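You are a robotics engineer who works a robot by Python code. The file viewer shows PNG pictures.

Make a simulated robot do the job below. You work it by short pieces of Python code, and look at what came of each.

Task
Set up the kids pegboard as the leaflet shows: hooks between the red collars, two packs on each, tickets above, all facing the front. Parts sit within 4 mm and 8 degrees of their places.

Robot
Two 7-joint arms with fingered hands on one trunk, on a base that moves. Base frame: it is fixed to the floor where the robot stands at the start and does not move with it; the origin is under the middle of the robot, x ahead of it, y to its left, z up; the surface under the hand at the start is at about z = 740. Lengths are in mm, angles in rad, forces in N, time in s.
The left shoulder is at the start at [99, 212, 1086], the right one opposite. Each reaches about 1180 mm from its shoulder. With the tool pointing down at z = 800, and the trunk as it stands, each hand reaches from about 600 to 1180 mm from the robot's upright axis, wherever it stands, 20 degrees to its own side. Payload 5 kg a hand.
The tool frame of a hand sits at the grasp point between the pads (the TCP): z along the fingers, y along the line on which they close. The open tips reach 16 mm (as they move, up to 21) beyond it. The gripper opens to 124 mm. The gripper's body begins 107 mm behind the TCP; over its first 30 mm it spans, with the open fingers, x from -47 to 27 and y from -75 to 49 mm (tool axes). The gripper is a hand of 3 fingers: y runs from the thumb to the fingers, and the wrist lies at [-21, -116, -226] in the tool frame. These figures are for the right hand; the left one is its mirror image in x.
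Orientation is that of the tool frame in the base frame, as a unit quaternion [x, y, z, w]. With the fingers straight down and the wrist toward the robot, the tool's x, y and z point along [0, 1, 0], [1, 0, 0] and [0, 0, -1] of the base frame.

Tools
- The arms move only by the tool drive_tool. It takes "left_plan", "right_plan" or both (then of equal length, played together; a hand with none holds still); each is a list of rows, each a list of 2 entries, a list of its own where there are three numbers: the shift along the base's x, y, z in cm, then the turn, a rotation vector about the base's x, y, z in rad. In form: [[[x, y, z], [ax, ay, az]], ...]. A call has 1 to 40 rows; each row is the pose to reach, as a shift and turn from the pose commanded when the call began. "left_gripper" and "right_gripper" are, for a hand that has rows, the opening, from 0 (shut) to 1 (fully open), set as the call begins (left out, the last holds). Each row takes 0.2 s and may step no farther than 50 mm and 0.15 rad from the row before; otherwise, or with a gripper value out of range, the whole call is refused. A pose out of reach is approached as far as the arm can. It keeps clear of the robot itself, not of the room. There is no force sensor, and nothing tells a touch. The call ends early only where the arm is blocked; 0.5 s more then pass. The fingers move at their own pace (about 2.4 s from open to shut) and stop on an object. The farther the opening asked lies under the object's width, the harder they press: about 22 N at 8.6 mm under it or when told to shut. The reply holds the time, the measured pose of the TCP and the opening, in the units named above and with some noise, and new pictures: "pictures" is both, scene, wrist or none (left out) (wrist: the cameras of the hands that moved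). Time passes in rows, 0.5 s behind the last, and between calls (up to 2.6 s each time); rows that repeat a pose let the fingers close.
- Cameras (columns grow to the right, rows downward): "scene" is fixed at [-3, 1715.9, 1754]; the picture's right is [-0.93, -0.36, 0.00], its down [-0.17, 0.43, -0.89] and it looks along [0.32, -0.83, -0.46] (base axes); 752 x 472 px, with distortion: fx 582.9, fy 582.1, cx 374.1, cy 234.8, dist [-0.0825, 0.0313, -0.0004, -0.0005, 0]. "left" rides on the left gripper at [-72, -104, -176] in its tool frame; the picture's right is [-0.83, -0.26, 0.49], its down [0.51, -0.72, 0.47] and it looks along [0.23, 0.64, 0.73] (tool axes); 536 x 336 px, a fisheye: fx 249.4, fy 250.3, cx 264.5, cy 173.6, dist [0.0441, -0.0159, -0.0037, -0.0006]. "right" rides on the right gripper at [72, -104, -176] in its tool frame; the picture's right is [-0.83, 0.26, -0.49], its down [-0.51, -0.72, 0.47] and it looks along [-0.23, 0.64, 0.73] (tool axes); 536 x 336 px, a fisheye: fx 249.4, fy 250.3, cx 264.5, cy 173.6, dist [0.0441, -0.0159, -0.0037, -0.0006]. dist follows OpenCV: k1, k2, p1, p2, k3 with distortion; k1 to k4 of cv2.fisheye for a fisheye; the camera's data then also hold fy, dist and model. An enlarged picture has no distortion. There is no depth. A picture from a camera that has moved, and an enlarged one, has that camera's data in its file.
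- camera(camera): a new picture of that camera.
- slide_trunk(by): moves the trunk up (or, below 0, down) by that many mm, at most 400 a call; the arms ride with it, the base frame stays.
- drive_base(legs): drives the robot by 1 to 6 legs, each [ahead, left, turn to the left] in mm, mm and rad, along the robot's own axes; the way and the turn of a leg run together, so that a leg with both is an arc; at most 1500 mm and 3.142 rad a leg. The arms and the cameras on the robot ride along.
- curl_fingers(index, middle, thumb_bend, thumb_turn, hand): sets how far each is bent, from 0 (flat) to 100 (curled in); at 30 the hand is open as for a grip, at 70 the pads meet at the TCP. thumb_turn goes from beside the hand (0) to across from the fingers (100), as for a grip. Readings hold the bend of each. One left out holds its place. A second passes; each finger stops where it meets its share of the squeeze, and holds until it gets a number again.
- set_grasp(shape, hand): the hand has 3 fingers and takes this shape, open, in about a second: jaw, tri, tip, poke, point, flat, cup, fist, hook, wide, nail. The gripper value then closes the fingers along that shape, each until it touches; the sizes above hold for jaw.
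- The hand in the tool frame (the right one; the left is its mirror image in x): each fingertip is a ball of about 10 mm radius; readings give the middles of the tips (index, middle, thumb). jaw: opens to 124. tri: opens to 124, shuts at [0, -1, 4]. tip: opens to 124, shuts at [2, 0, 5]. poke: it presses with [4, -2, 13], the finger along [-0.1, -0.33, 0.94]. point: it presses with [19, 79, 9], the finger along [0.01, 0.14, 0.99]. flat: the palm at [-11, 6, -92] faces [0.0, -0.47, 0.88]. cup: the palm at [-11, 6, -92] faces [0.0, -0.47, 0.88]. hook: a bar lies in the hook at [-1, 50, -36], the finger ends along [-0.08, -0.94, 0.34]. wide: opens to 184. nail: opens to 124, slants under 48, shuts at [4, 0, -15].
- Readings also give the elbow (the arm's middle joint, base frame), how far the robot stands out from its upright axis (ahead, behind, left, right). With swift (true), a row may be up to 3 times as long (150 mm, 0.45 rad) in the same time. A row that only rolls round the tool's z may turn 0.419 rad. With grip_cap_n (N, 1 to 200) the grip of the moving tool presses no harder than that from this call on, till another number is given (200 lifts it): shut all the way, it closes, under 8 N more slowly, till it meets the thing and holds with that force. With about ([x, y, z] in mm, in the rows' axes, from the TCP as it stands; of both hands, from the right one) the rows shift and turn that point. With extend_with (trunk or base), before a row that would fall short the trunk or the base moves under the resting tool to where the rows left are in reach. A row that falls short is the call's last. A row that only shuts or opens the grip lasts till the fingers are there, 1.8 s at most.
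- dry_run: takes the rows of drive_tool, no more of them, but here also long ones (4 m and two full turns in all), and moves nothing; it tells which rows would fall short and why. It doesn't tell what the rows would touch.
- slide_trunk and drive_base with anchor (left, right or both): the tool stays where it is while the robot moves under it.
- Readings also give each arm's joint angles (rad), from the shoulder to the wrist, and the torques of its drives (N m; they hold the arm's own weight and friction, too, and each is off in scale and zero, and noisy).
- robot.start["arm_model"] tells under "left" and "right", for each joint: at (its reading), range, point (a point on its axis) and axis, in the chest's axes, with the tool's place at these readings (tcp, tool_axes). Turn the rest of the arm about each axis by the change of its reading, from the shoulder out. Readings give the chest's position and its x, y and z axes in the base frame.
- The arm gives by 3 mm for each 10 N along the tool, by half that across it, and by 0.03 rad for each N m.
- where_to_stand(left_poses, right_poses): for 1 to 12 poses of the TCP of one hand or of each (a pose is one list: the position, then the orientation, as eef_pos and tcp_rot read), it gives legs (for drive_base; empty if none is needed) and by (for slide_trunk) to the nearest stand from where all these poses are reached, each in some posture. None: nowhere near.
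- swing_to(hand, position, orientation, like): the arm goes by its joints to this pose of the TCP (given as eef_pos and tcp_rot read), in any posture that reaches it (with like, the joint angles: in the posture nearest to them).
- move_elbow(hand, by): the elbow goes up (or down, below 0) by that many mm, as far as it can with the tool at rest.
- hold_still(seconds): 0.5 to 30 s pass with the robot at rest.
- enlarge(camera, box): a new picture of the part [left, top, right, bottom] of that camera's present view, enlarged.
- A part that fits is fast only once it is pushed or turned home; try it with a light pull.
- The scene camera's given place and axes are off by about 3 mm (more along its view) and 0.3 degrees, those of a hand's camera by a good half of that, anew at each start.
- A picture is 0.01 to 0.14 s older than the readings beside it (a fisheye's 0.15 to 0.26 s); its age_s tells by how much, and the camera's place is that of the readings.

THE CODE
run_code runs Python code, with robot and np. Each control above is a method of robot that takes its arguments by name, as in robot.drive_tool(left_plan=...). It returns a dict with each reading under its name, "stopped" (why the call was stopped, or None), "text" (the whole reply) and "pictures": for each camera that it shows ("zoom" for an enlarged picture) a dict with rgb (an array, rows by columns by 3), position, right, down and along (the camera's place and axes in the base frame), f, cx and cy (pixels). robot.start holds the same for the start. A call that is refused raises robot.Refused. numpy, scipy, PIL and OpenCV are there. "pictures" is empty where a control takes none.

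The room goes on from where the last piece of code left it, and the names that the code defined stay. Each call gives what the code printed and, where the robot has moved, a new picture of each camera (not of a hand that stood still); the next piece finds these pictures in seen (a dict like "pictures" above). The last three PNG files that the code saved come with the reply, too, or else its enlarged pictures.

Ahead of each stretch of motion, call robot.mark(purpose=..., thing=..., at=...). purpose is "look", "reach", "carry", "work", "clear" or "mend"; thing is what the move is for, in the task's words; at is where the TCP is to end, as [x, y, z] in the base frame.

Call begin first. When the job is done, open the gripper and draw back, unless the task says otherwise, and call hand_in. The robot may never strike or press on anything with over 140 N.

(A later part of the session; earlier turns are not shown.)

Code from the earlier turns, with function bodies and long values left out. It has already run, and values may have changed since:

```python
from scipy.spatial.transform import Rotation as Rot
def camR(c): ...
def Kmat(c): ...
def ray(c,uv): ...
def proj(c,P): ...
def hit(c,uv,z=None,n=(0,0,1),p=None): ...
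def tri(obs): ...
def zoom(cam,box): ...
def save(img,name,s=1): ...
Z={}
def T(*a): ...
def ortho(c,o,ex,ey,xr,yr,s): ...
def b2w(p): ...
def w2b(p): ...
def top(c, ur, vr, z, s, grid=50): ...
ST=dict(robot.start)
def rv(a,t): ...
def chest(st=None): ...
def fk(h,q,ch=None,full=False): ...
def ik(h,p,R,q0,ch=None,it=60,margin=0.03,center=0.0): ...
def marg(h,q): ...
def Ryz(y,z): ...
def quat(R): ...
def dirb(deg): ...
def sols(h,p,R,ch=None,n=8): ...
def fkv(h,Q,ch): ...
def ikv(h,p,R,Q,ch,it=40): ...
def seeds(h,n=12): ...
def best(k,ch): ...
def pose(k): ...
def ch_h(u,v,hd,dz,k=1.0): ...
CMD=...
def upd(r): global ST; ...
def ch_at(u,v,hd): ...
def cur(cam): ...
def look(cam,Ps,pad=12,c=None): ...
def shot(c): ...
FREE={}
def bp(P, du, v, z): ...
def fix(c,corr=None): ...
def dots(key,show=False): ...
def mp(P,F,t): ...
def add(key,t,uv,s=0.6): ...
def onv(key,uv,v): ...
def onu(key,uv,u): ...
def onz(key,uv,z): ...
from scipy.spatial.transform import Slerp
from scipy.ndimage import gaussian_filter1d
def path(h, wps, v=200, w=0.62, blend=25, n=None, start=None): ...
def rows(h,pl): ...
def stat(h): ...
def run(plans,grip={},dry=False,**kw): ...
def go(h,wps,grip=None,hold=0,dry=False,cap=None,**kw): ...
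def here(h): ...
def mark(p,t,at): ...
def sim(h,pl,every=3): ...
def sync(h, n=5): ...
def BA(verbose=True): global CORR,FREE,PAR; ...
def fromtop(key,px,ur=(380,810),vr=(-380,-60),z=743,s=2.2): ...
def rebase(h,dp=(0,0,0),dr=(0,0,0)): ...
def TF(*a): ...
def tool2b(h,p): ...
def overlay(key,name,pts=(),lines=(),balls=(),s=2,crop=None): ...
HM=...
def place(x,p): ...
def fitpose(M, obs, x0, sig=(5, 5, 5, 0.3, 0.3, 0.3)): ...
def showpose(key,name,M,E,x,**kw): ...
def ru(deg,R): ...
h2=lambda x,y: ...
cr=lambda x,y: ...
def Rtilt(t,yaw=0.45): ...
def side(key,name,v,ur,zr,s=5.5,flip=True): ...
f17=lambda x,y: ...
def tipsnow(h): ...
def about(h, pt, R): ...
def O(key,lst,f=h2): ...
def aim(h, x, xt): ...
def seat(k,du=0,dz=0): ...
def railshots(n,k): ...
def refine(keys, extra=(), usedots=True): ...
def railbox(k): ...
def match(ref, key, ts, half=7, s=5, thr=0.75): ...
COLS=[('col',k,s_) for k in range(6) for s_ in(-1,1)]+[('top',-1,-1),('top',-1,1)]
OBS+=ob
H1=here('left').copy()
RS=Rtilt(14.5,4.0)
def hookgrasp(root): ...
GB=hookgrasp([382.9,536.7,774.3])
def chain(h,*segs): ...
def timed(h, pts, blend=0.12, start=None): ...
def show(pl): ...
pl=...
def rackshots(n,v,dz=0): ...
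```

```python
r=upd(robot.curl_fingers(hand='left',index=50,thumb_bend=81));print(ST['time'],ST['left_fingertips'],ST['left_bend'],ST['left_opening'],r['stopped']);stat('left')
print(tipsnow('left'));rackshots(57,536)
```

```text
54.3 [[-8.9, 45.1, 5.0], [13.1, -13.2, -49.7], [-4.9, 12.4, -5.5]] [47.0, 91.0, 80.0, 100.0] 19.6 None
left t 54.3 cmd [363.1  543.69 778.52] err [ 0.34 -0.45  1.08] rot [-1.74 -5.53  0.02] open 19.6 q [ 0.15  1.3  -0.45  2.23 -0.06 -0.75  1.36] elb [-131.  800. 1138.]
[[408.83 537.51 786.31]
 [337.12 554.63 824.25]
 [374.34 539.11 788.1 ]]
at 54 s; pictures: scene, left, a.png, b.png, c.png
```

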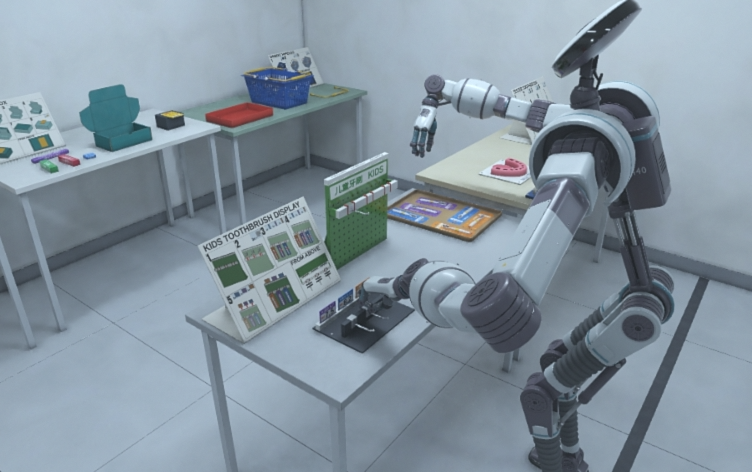

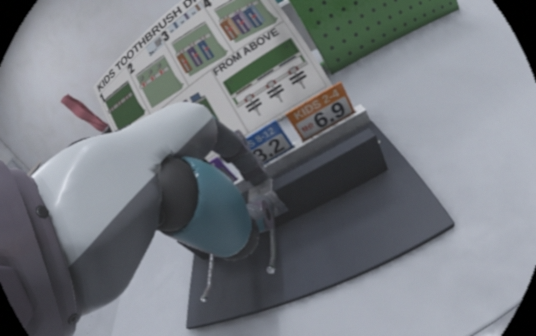

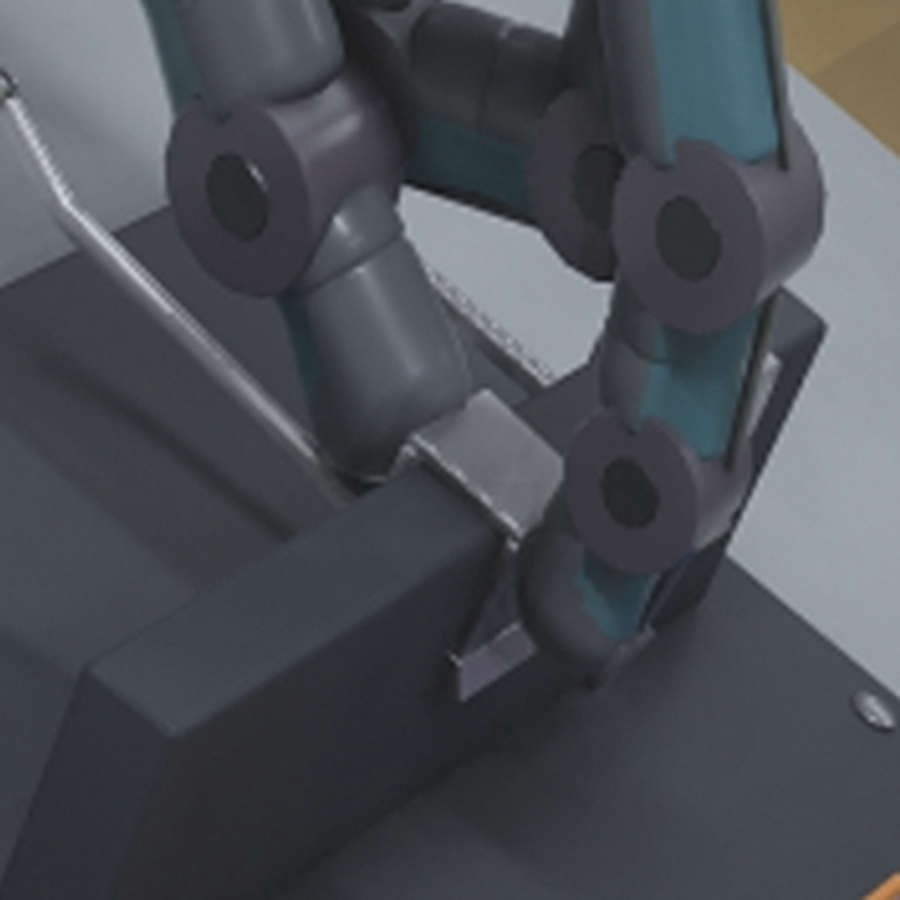

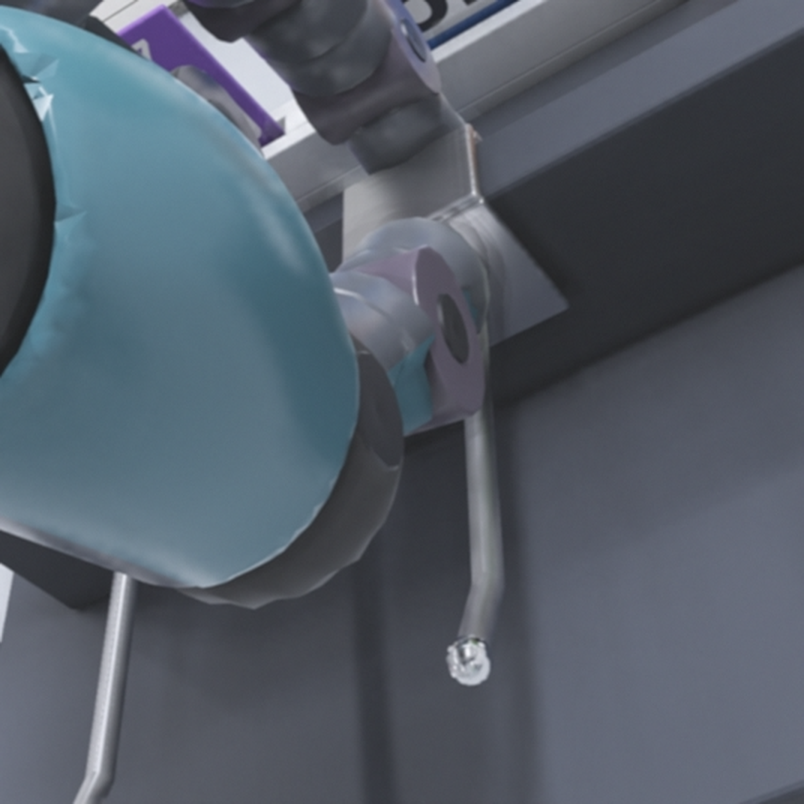

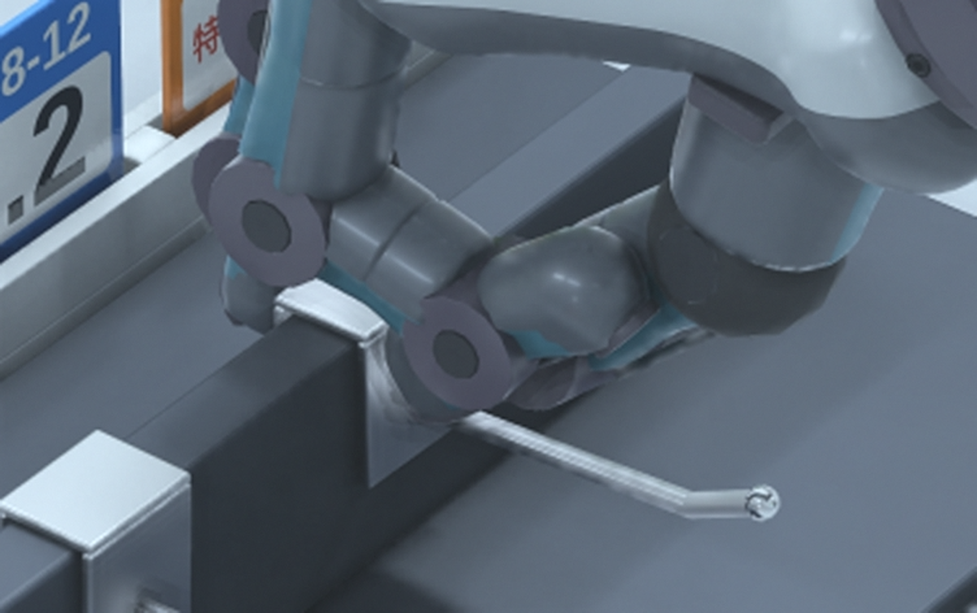

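```python
G1=here('left').copy()
p,R=aim('left',np.r_[383.2,537.3,774.6,0,np.radians(2),np.radians(-2)],seat(1,-4,42));print(p)
pl=timed('left',[(G1+[0,0,34],None,35),(G1+[15,-20,90],None,130),(p+[-70,70,5],R,210),(p+[-12,6,2],R,140),(p,R,35)])
pl+=[pl[-1]];show(pl)
mark('carry','hook',p-[0,0,42])
r=run({'left':pl})
print(ST['left_fingertips'],ST['left_bend'],ST['left_opening']);print(tipsnow('left'))
railshots(58,1)
```

```text
[ 585.06  243.34 1015.59]
23 rows [(363, 544, 782), (363, 544, 788), (363, 544, 794), (363, 544, 801), (363, 543, 808), (366, 540, 821), (371, 533, 842), (379, 522, 864), (394, 499, 886), (412, 471, 906), (431, 442, 927), (450, 414, 948), (468, 385, 969), (487, 356, 990), (506, 328, 1009), (524, 304, 1019), (542, 283, 1019), (560, 264, 1018), (573, 251, 1017), (580, 246, 1016), (584, 244, 1016), (585, 243, 1016), (585, 243, 1016)]
left t 59.2 cmd [ 585.06  243.34 1015.59] err [0.98 1.49 0.81] rot [-2.36 -3.57 -2.65] open 19.5 q [ 1.13  0.48 -0.79  2.12  0.17 -1.64  0.92] elb [205. 572. 980.]
[[-8.6, 43.8, 5.8], [13.1, -13.2, -49.7], [-4.9, 12.4, -5.5]] [47.0, 91.0, 80.0, 100.0] 19.5
[[ 630.34  241.06 1023.47]
 [ 557.84  255.17 1060.14]
 [ 596.81  241.12 1025.26]]
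at 59 s; pictures: scene, left, a.png, b.png, c.png
```

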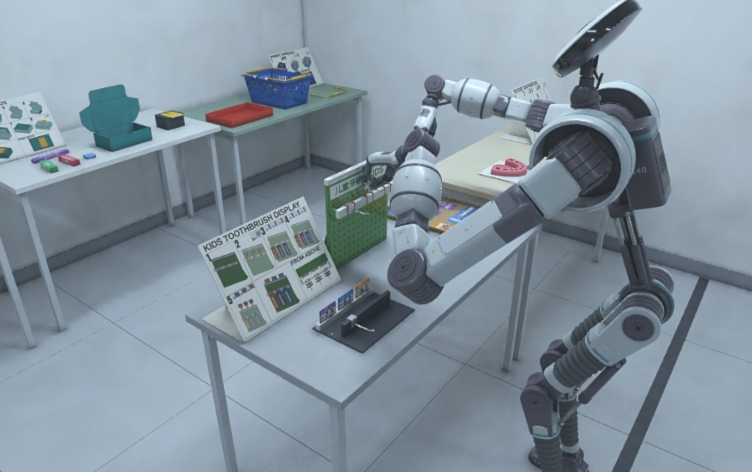

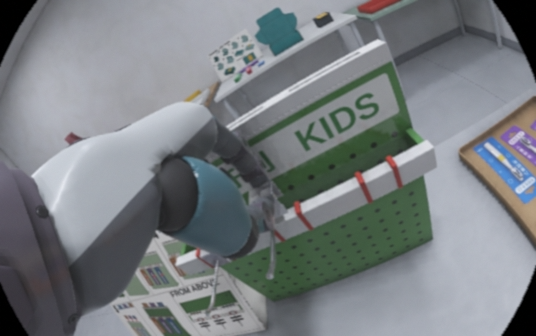

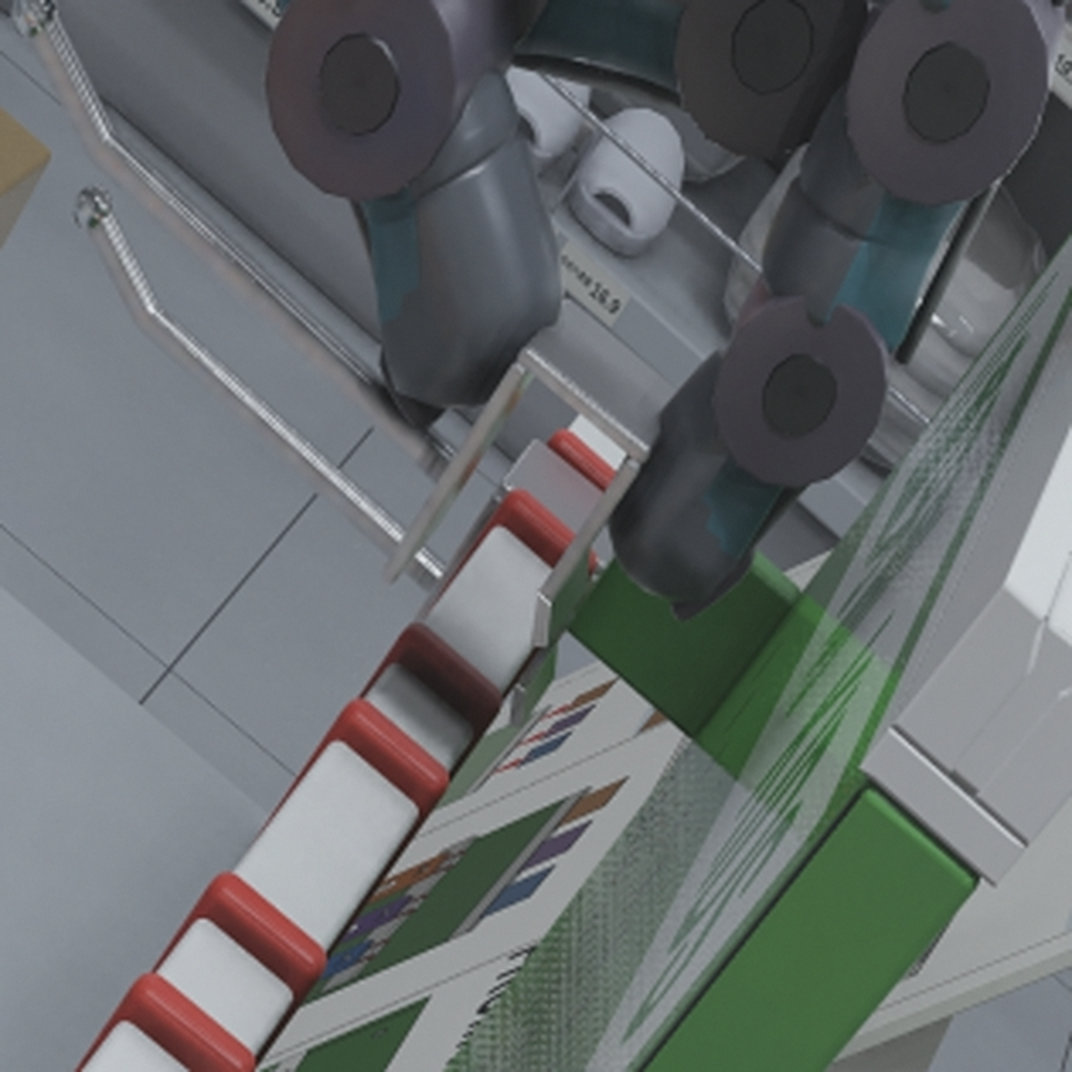

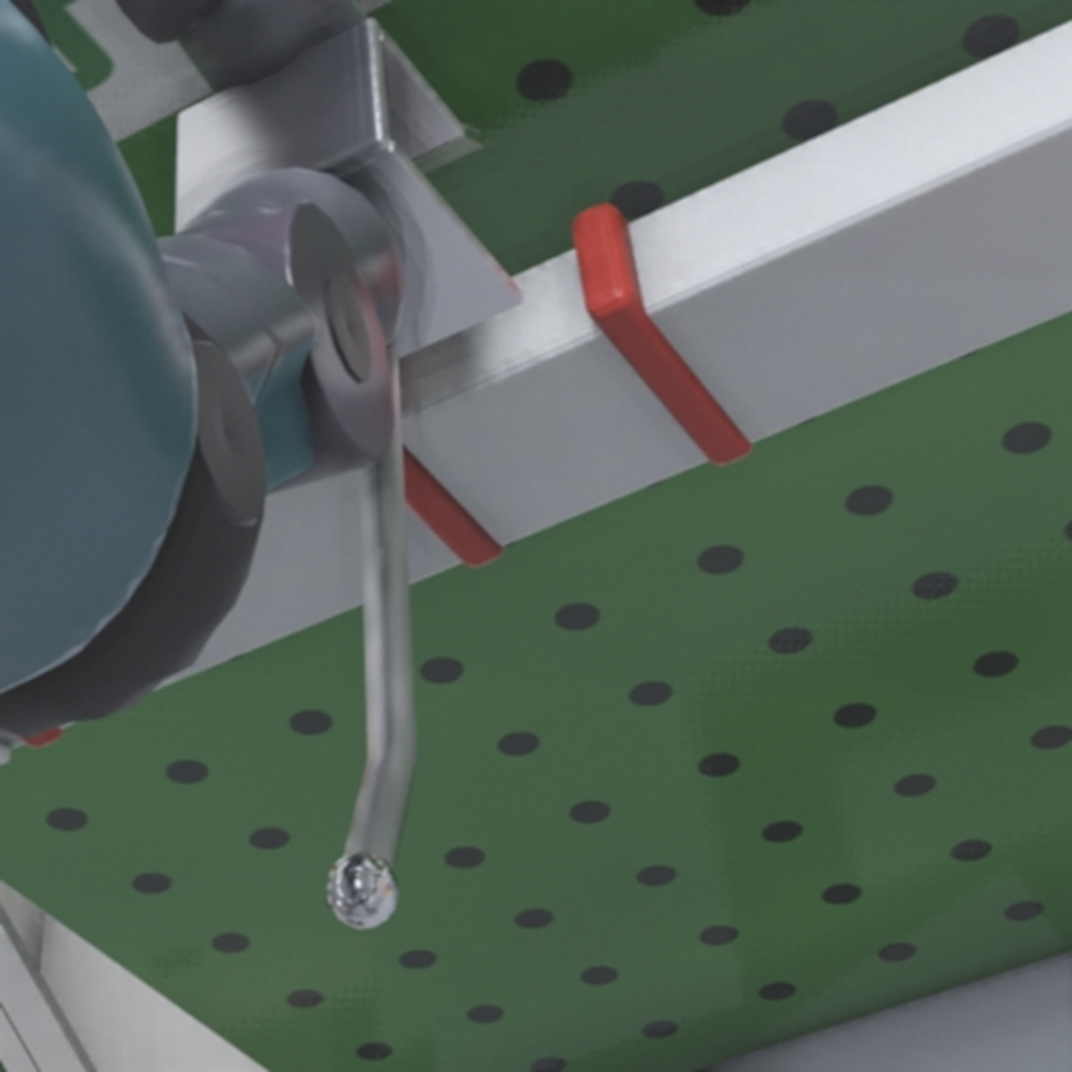

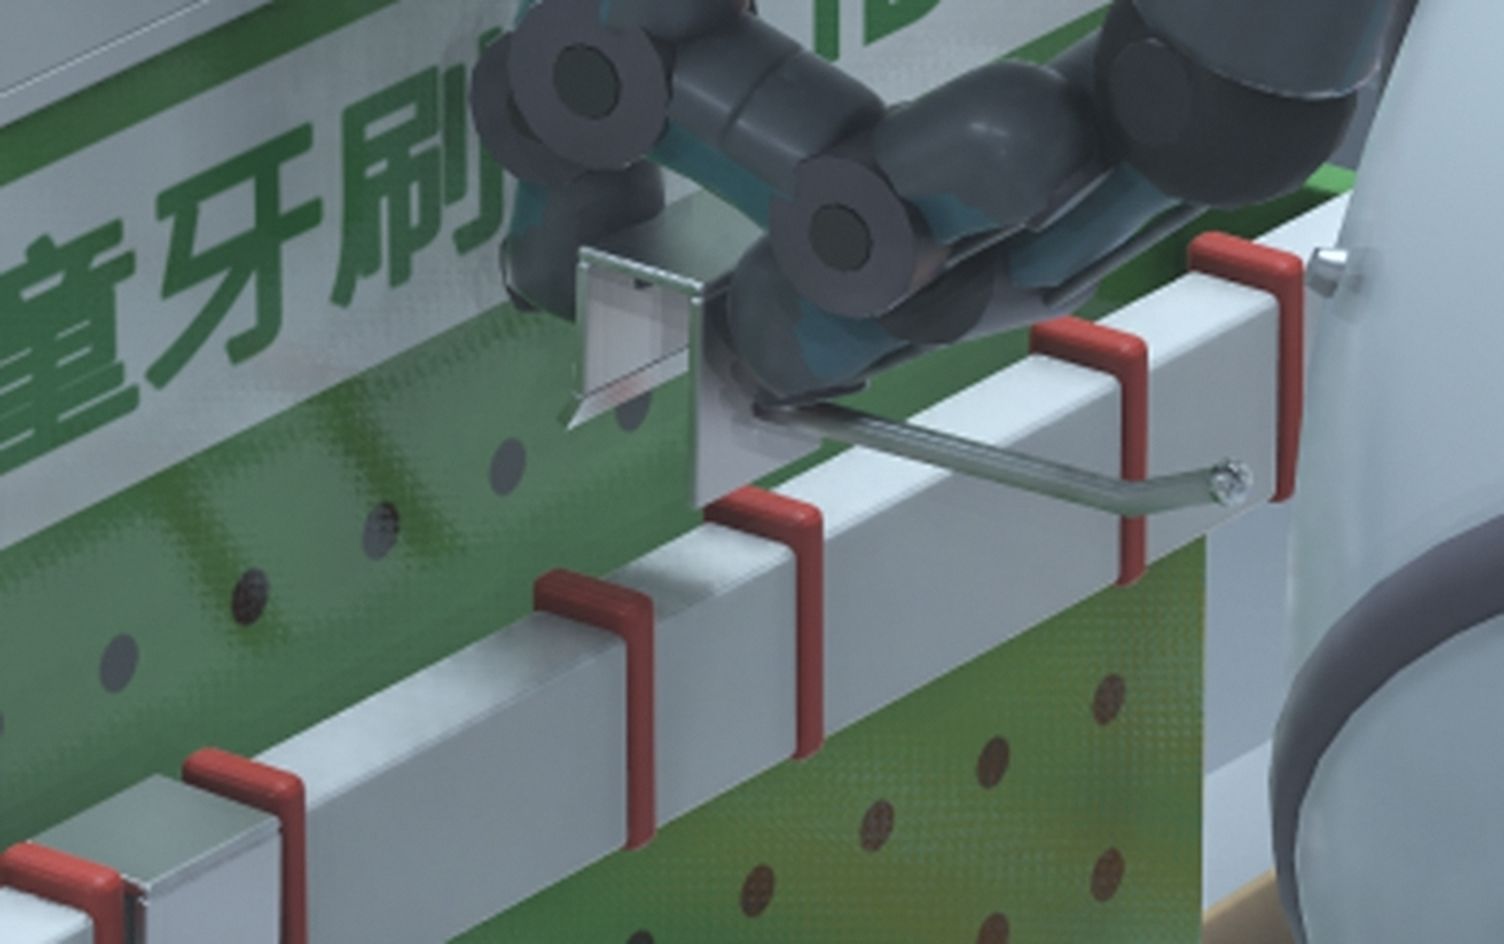

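```python
ob=refine('R58',match('R52','R58',COLS)+[('R58',('col',4,-1),h2(224,878)),('R58',('col',4,1),h2(322,956))],usedots=False)
ob=refine('L58',[('L58',('col',3,-1),h2(615,306)),('L58',('col',3,1),h2(599,211))]);OBS+=ob
xh=fitpose(HM,O('R58',[('tfr',(524,348)),('tbr',(648,451)),('fbr',(384,576)),('lr',(542,649)),('tip',(36,12)),('bend',(105,150))])+O('L58',[('tfr',(393,145)),('tbr',(374,19)),('tbl',(179,113)),('fbr',(523,296)),('bend',(391,758)),('tip',(362,891))])+O('S58',[('tbl',(581,249)),('tfl',(703,285)),('ll',(566,425)),('fbl',(698,510)),('bend',(1127,499)),('tip',(1231,482))]),seat(1,-4,42),sig=(5,10,5,.1,.1,.1))
print(xh-seat(1))
side('R58','a.png',228,(590,660),(975,1045),s=13,flip=False)
print('collar edges',[onu('L58',h2(*uv),611.7) for uv in [(718,462),(751,447),(470,564),(502,551)]],'plate',onu('L58',h2(523,296),xh[0]),onu('L58',h2(393,145),xh[0]))
```

```text
['R58'] 2 corr [2.29 1.62 0.47] [-0.39  0.39  0.25] rms 0.25 [0.1  0.34]
['L58'] 26 corr [ 1.62 -1.57  0.75] [0.6  0.95 2.24] rms 0.18 [0.52 0.52]
pos [ 605.35  238.59 1010.64] rot deg [ 2.91 -0.65 -0.11] sd [0.2  0.4  0.24] [1.   0.41 0.51] res [1.02 0.67 0.99 0.59 1.04 1.31 0.93 1.22 1.07 1.06 0.47 0.67 0.25 0.41 1.07 0.5  1.38 1.34]
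[-4.18  0.77 40.27  0.05 -0.01 -0.01]
collar edges [array([611.7 , 223.58, 957.24]), array([611.7 , 219.17, 957.5 ]), array([611.7 , 257.42, 957.07]), array([611.7 , 252.91, 957.06])] plate [ 605.35  226.11 1000.49] [ 605.35  226.28 1026.33]
at 59 s; pictures: a.png
```

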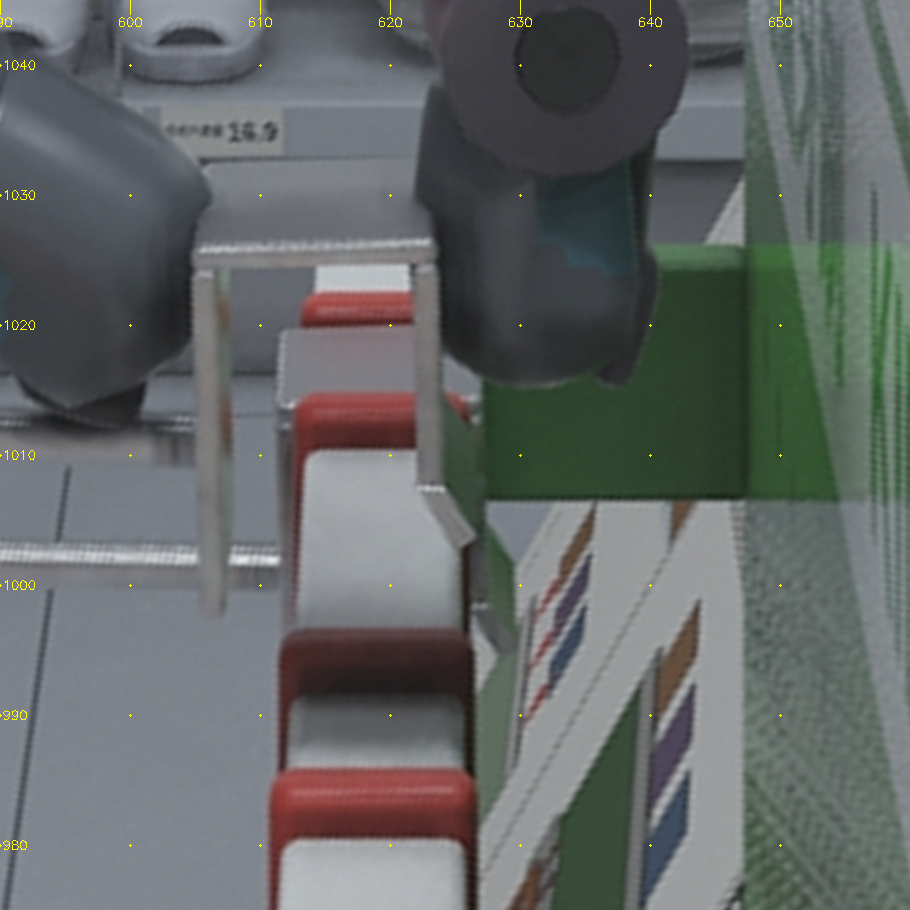

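```python
x0=np.r_[605.1,238.5,1010.6,np.radians([1.5,-1.0,0.0])]
pts=[]
for du,dz,v in [(-1.0,29,35),(0,22,28),(0,-0.6,28)]:
    p,R=aim('left',x0,seat(1,du,dz-0.8));pts.append((p,R,v))
pl=timed('left',pts);show(pl)
mark('carry','hook',p)
r=run({'left':pl})
print(ST['left_fingertips'],ST['left_bend'],ST['left_opening']);print(tipsnow('left'))
railshots(59,1)
ob=refine('R59',match('R58','R59',COLS,half=5),usedots=False)
side('R59','a.png',226,(580,660),(950,1020),s=12,flip=False)
save(Z['L59']['rgb'],'b.png',1.5);save(Z['S59']['rgb'],'c.png',1.5)
```

```text
9 rows [(586, 243, 1012), (588, 243, 1007), (589, 243, 1001), (589, 243, 995), (590, 243, 990), (590, 243, 984), (590, 243, 979), (590, 243, 975), (590, 243, 974)]
left t 61.2 cmd [589.55 242.65 974.17] err [ 0.37 -0.76 -0.57] rot [-2.2   0.16  0.04] open 19.5 q [ 1.09  0.49 -0.81  2.08  0.15 -1.57  0.94] elb [187. 573. 964.]
[[-8.6, 43.8, 5.8], [13.1, -13.2, -49.7], [-4.9, 12.4, -5.5]] [47.0, 91.0, 80.0, 100.0] 19.5
[[ 634.39  238.73  979.82]
 [ 562.54  253.11 1017.65]
 [ 600.91  238.53  982.32]]
['R59'] 1 corr [1.47 1.25 0.46] [-0.32  0.28  0.19] rms 0.21 [0.21]
at 61 s; pictures: scene, left, a.png, b.png, c.png
```

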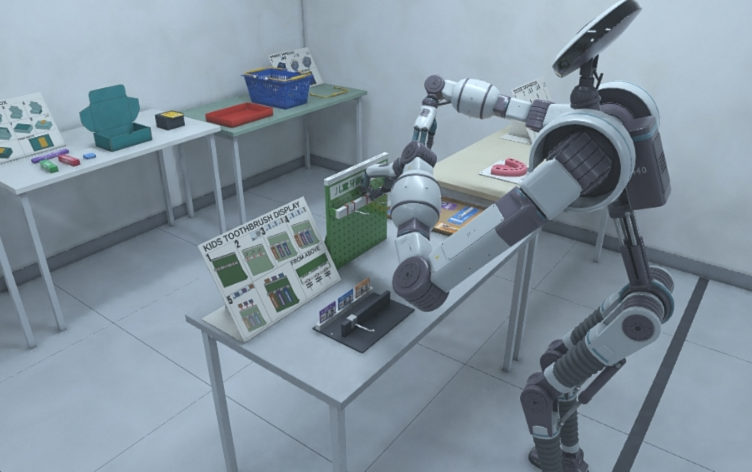

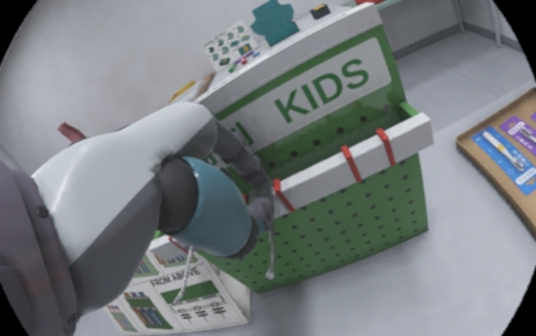

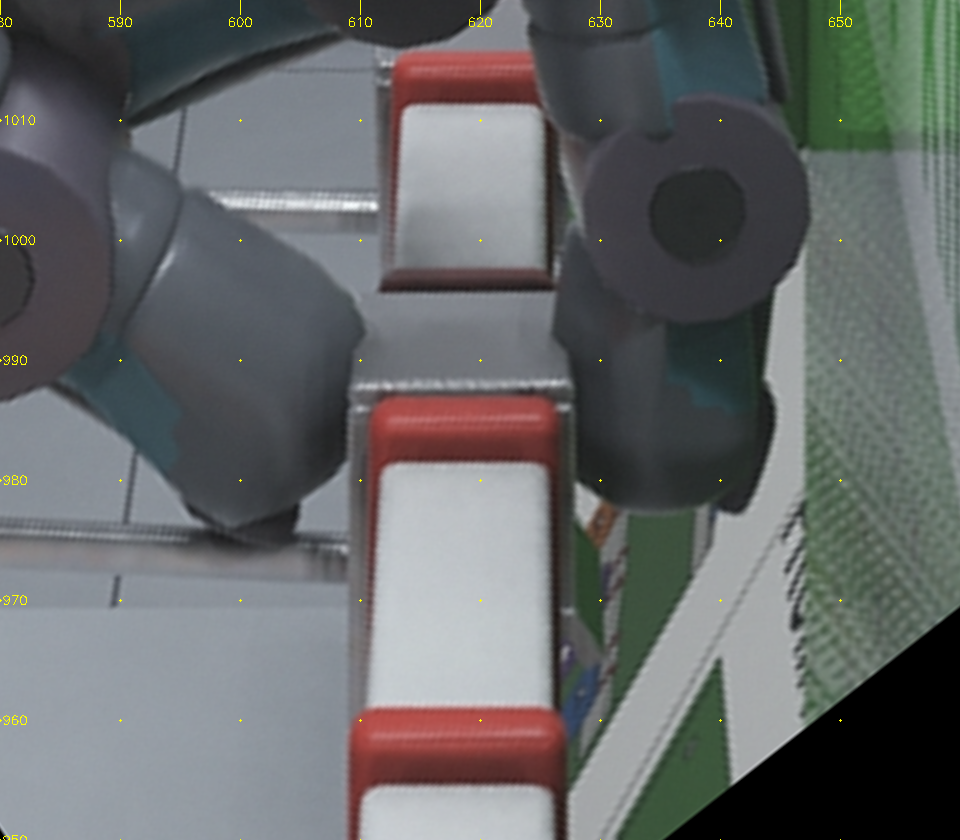

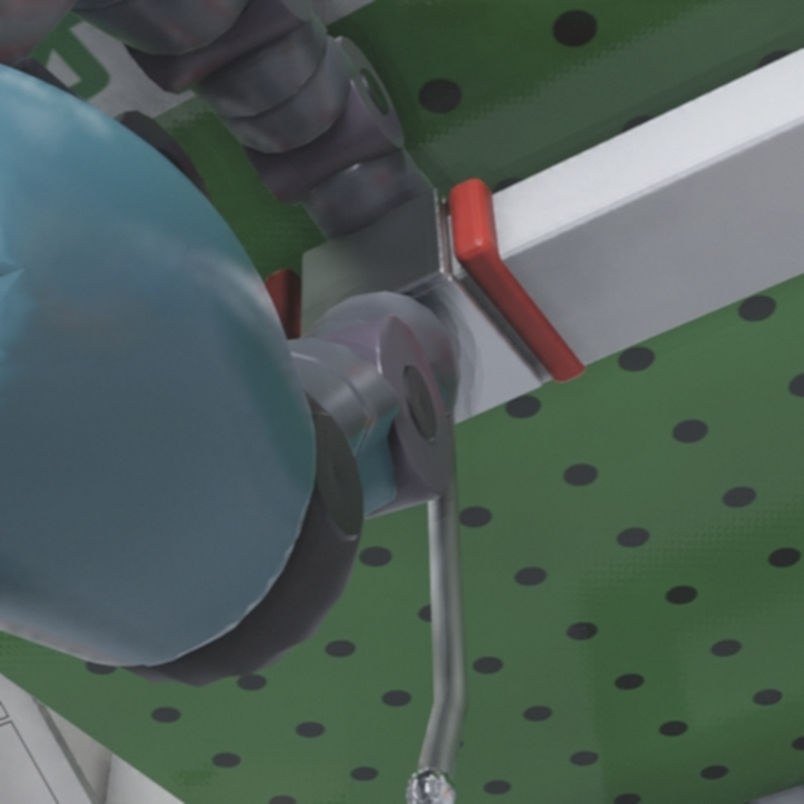

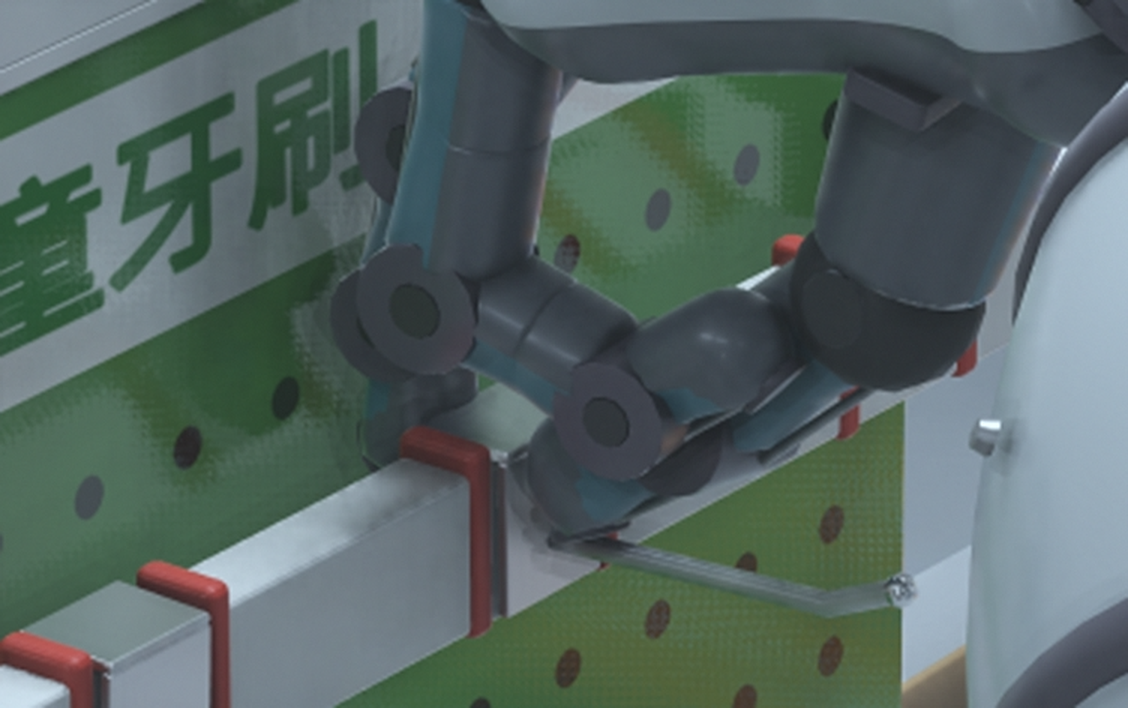

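```python
H1=here('left').copy()
mark('clear','hook',H1+[-25,0,35])
r=upd(robot.curl_fingers(hand='left',index=43.5,thumb_bend=79));print(ST['time'],ST['left_fingertips'],ST['left_bend'],ST['left_opening'])
print([FREE['hC%d'%i] for i in range(4)])
GC=hookgrasp([382.3,606.5,774.2])+[0,-1.0,0.3];print(GC)
pl=timed('left',[(H1+[-2.2,0,2],None,15),(H1+[-2.5,0,24],None,60),(H1+[-45,50,45],None,170),(np.array([490,390,1005]),None,220),(GC+[20,-30,110],RS,220),(GC+[-1.3,0,40],RS,170),(GC+[-1.5,0,22],RS,70),(GC+[-1.5,0,3],RS,45),(GC,RS,15)])
show(pl);r=run({'left':pl},dry=True)
if r['text'].startswith('every'):
    mark('reach','hook',GC);r=run({'left':pl})
    print(ST['left_fingertips'],ST['left_bend'],ST['left_opening']);print(tipsnow('left'));rackshots(60,606)
```

```text
62.5 [[-8.7, 50.5, 5.0], [14.0, -15.2, -48.9], [-4.0, 10.3, -5.4]] [43.0, 91.0, 79.0, 100.0] 28.1
[array([400.6 , 618.79, 792.58]), array([400.75, 594.41, 792.2 ]), array([382.37, 594.2 , 791.53]), array([382.  , 618.91, 791.77])]
[362.5  612.49 778.72]
22 rows [(589, 243, 976), (587, 243, 982), (586, 245, 993), (575, 257, 1003), (555, 281, 1013), (534, 312, 1015), (513, 348, 1011), (493, 385, 1003), (473, 420, 987), (455, 453, 967), (436, 487, 947), (417, 520, 926), (399, 553, 906), (383, 581, 883), (372, 597, 855), (364, 608, 827), (361, 612, 809), (361, 612, 797), (361, 612, 788), (362, 612, 782), (362, 612, 779), (363, 612, 779)]
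22 rows: every row is in reach
left fingertips at the last pose, as now bent (base frame): [[567.0, 467.0, 787.0], [497.0, 506.0, 823.0], [527.0, 480.0, 786.0]]
left t 67.5 cmd [362.5  612.49 778.72] err [0.33 0.17 1.48] rot [ 0.67 -5.1   3.17] open 27.3 q [ 0.09  1.46 -0.44  2.14 -0.15 -0.6   1.58] elb [-122.  819. 1214.]
[[-8.7, 50.5, 5.0], [14.0, -15.2, -48.9], [-4.0, 10.3, -5.4]] [43.0, 91.0, 79.0, 100.0] 27.3
[[413.43 607.63 788.26]
 [334.7  624.63 823.6 ]
 [371.68 609.29 788.05]]
at 67 s; pictures: scene, left, a.png, b.png, c.png
```

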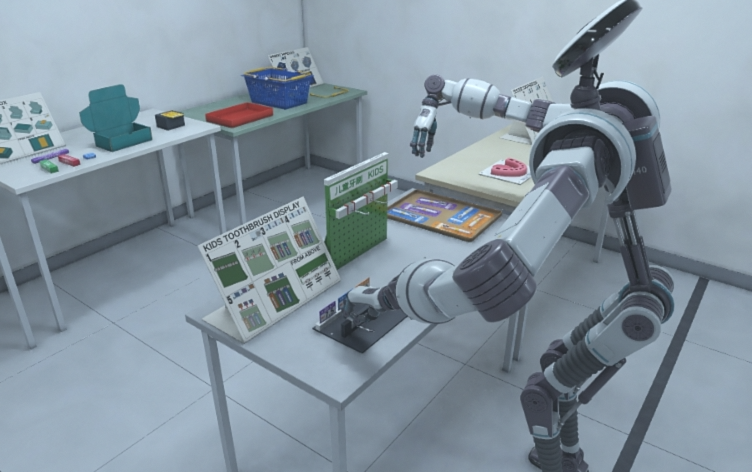

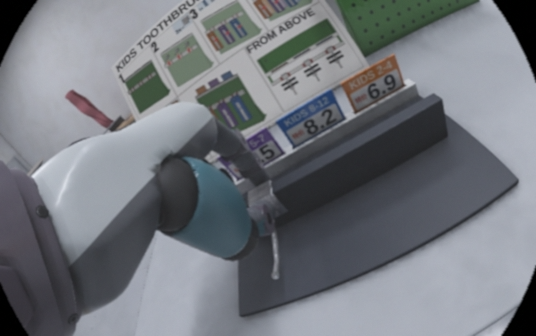

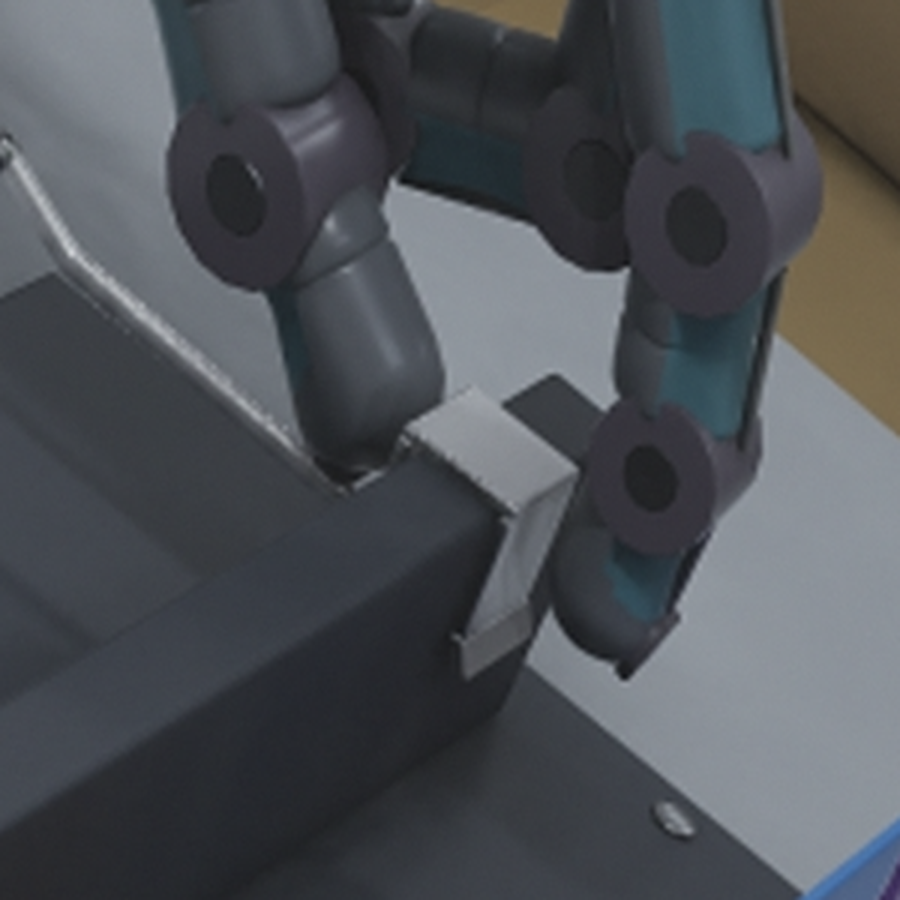

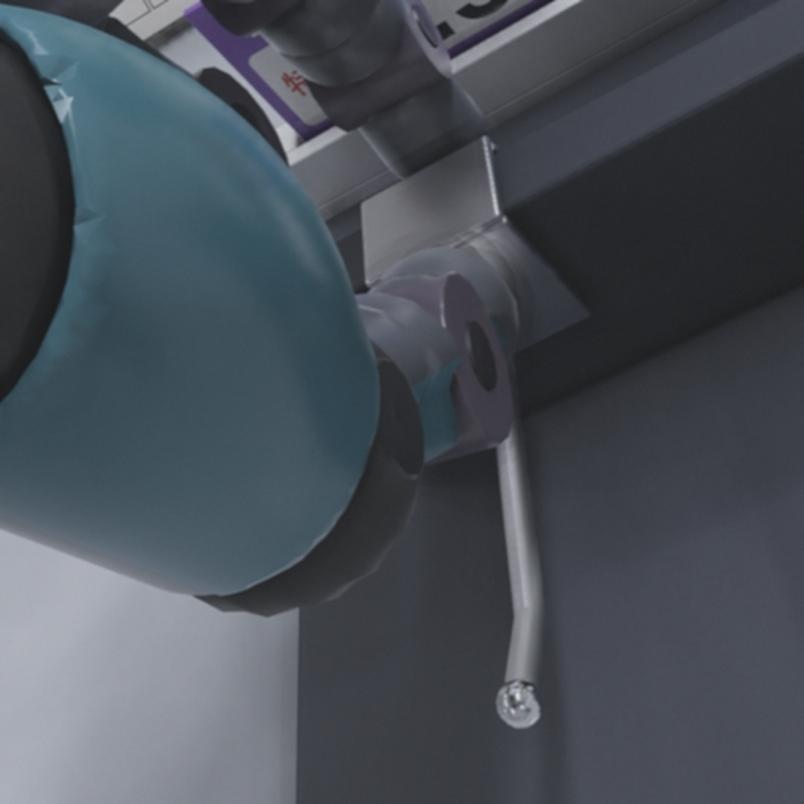

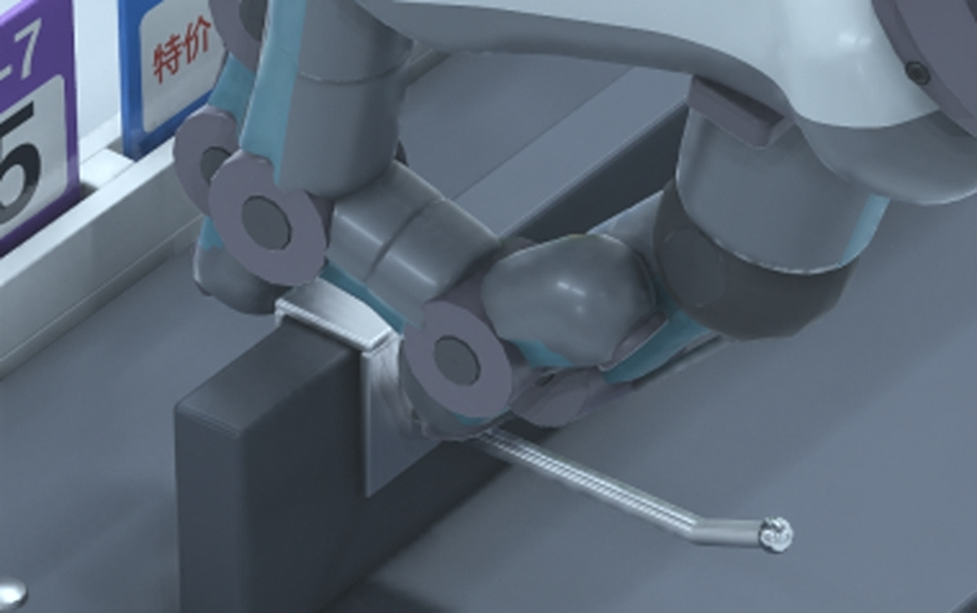

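```python
r=upd(robot.curl_fingers(hand='left',index=50,thumb_bend=81));print(ST['time'],ST['left_fingertips'],ST['left_bend'],ST['left_opening'],r['stopped']);print(tipsnow('left'))
G1=here('left').copy()
p,R=aim('left',np.r_[382.6,607.0,774.6,np.radians([1.5,1,-2])],seat(2,-3,41));print(p)
pl=timed('left',[(G1+[0,0,34],None,35),(G1+[12,-25,90],None,130),(np.array([470,300,1012]),R,220),(p+[-50,50,5],R,210),(p+[-10,6,2],R,140),(p,R,35)])
pl+=[pl[-1]];show(pl);d=run({'left':pl},dry=True)
if 18<ST['left_opening']<21.5 and d['text'].startswith('every'):
    mark('carry','hook',p-[0,0,41])
    r=run({'left':pl})
    print(ST['left_fingertips'],ST['left_bend'],ST['left_opening']);print(tipsnow('left'))
    railshots(61,2)
```

```text
68.7 [[-8.5, 45.1, 5.2], [13.7, -13.3, -49.2], [-3.9, 11.8, -5.9]] [47.0, 90.0, 79.0, 100.0] 19.9 None
[[406.97 607.91 786.81]
 [335.08 624.89 824.31]
 [371.69 609.95 788.94]]
[ 586.86  142.55 1015.  ]
25 rows [(363, 612, 782), (363, 612, 788), (363, 612, 795), (363, 612, 802), (363, 612, 810), (365, 607, 824), (370, 598, 845), (376, 581, 867), (387, 551, 887), (399, 514, 905), (411, 477, 924), (423, 440, 942), (436, 403, 960), (448, 366, 979), (460, 330, 997), (476, 293, 1010), (496, 258, 1015), (518, 224, 1018), (538, 193, 1019), (557, 170, 1018), (573, 153, 1017), (582, 146, 1016), (586, 143, 1015), (587, 143, 1015), (587, 143, 1015)]
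25 rows: every row is in reach
left fingertips at the last pose, as now bent (base frame): [[646.0, -43.0, 1023.0], [580.0, -8.0, 1058.0], [612.0, -33.0, 1024.0]]
left t 73.9 cmd [ 586.86  142.55 1015.  ] err [ 0.83 -0.6   0.5 ] rot [-2.25 -5.5  -1.31] open 19.7 q [ 1.17  0.29 -0.87  2.04  0.07 -1.72  0.95] elb [245. 486. 967.]
[[-7.8, 43.5, 4.0], [13.7, -13.3, -49.2], [-3.6, 10.3, -4.8]] [47.0, 90.0, 78.0, 100.0] 19.7
[[ 631.22  139.16 1023.63]
 [ 560.1   154.02 1058.84]
 [ 596.62  139.54 1023.01]]
at 74 s; pictures: scene, left, a.png, b.png, c.png
```

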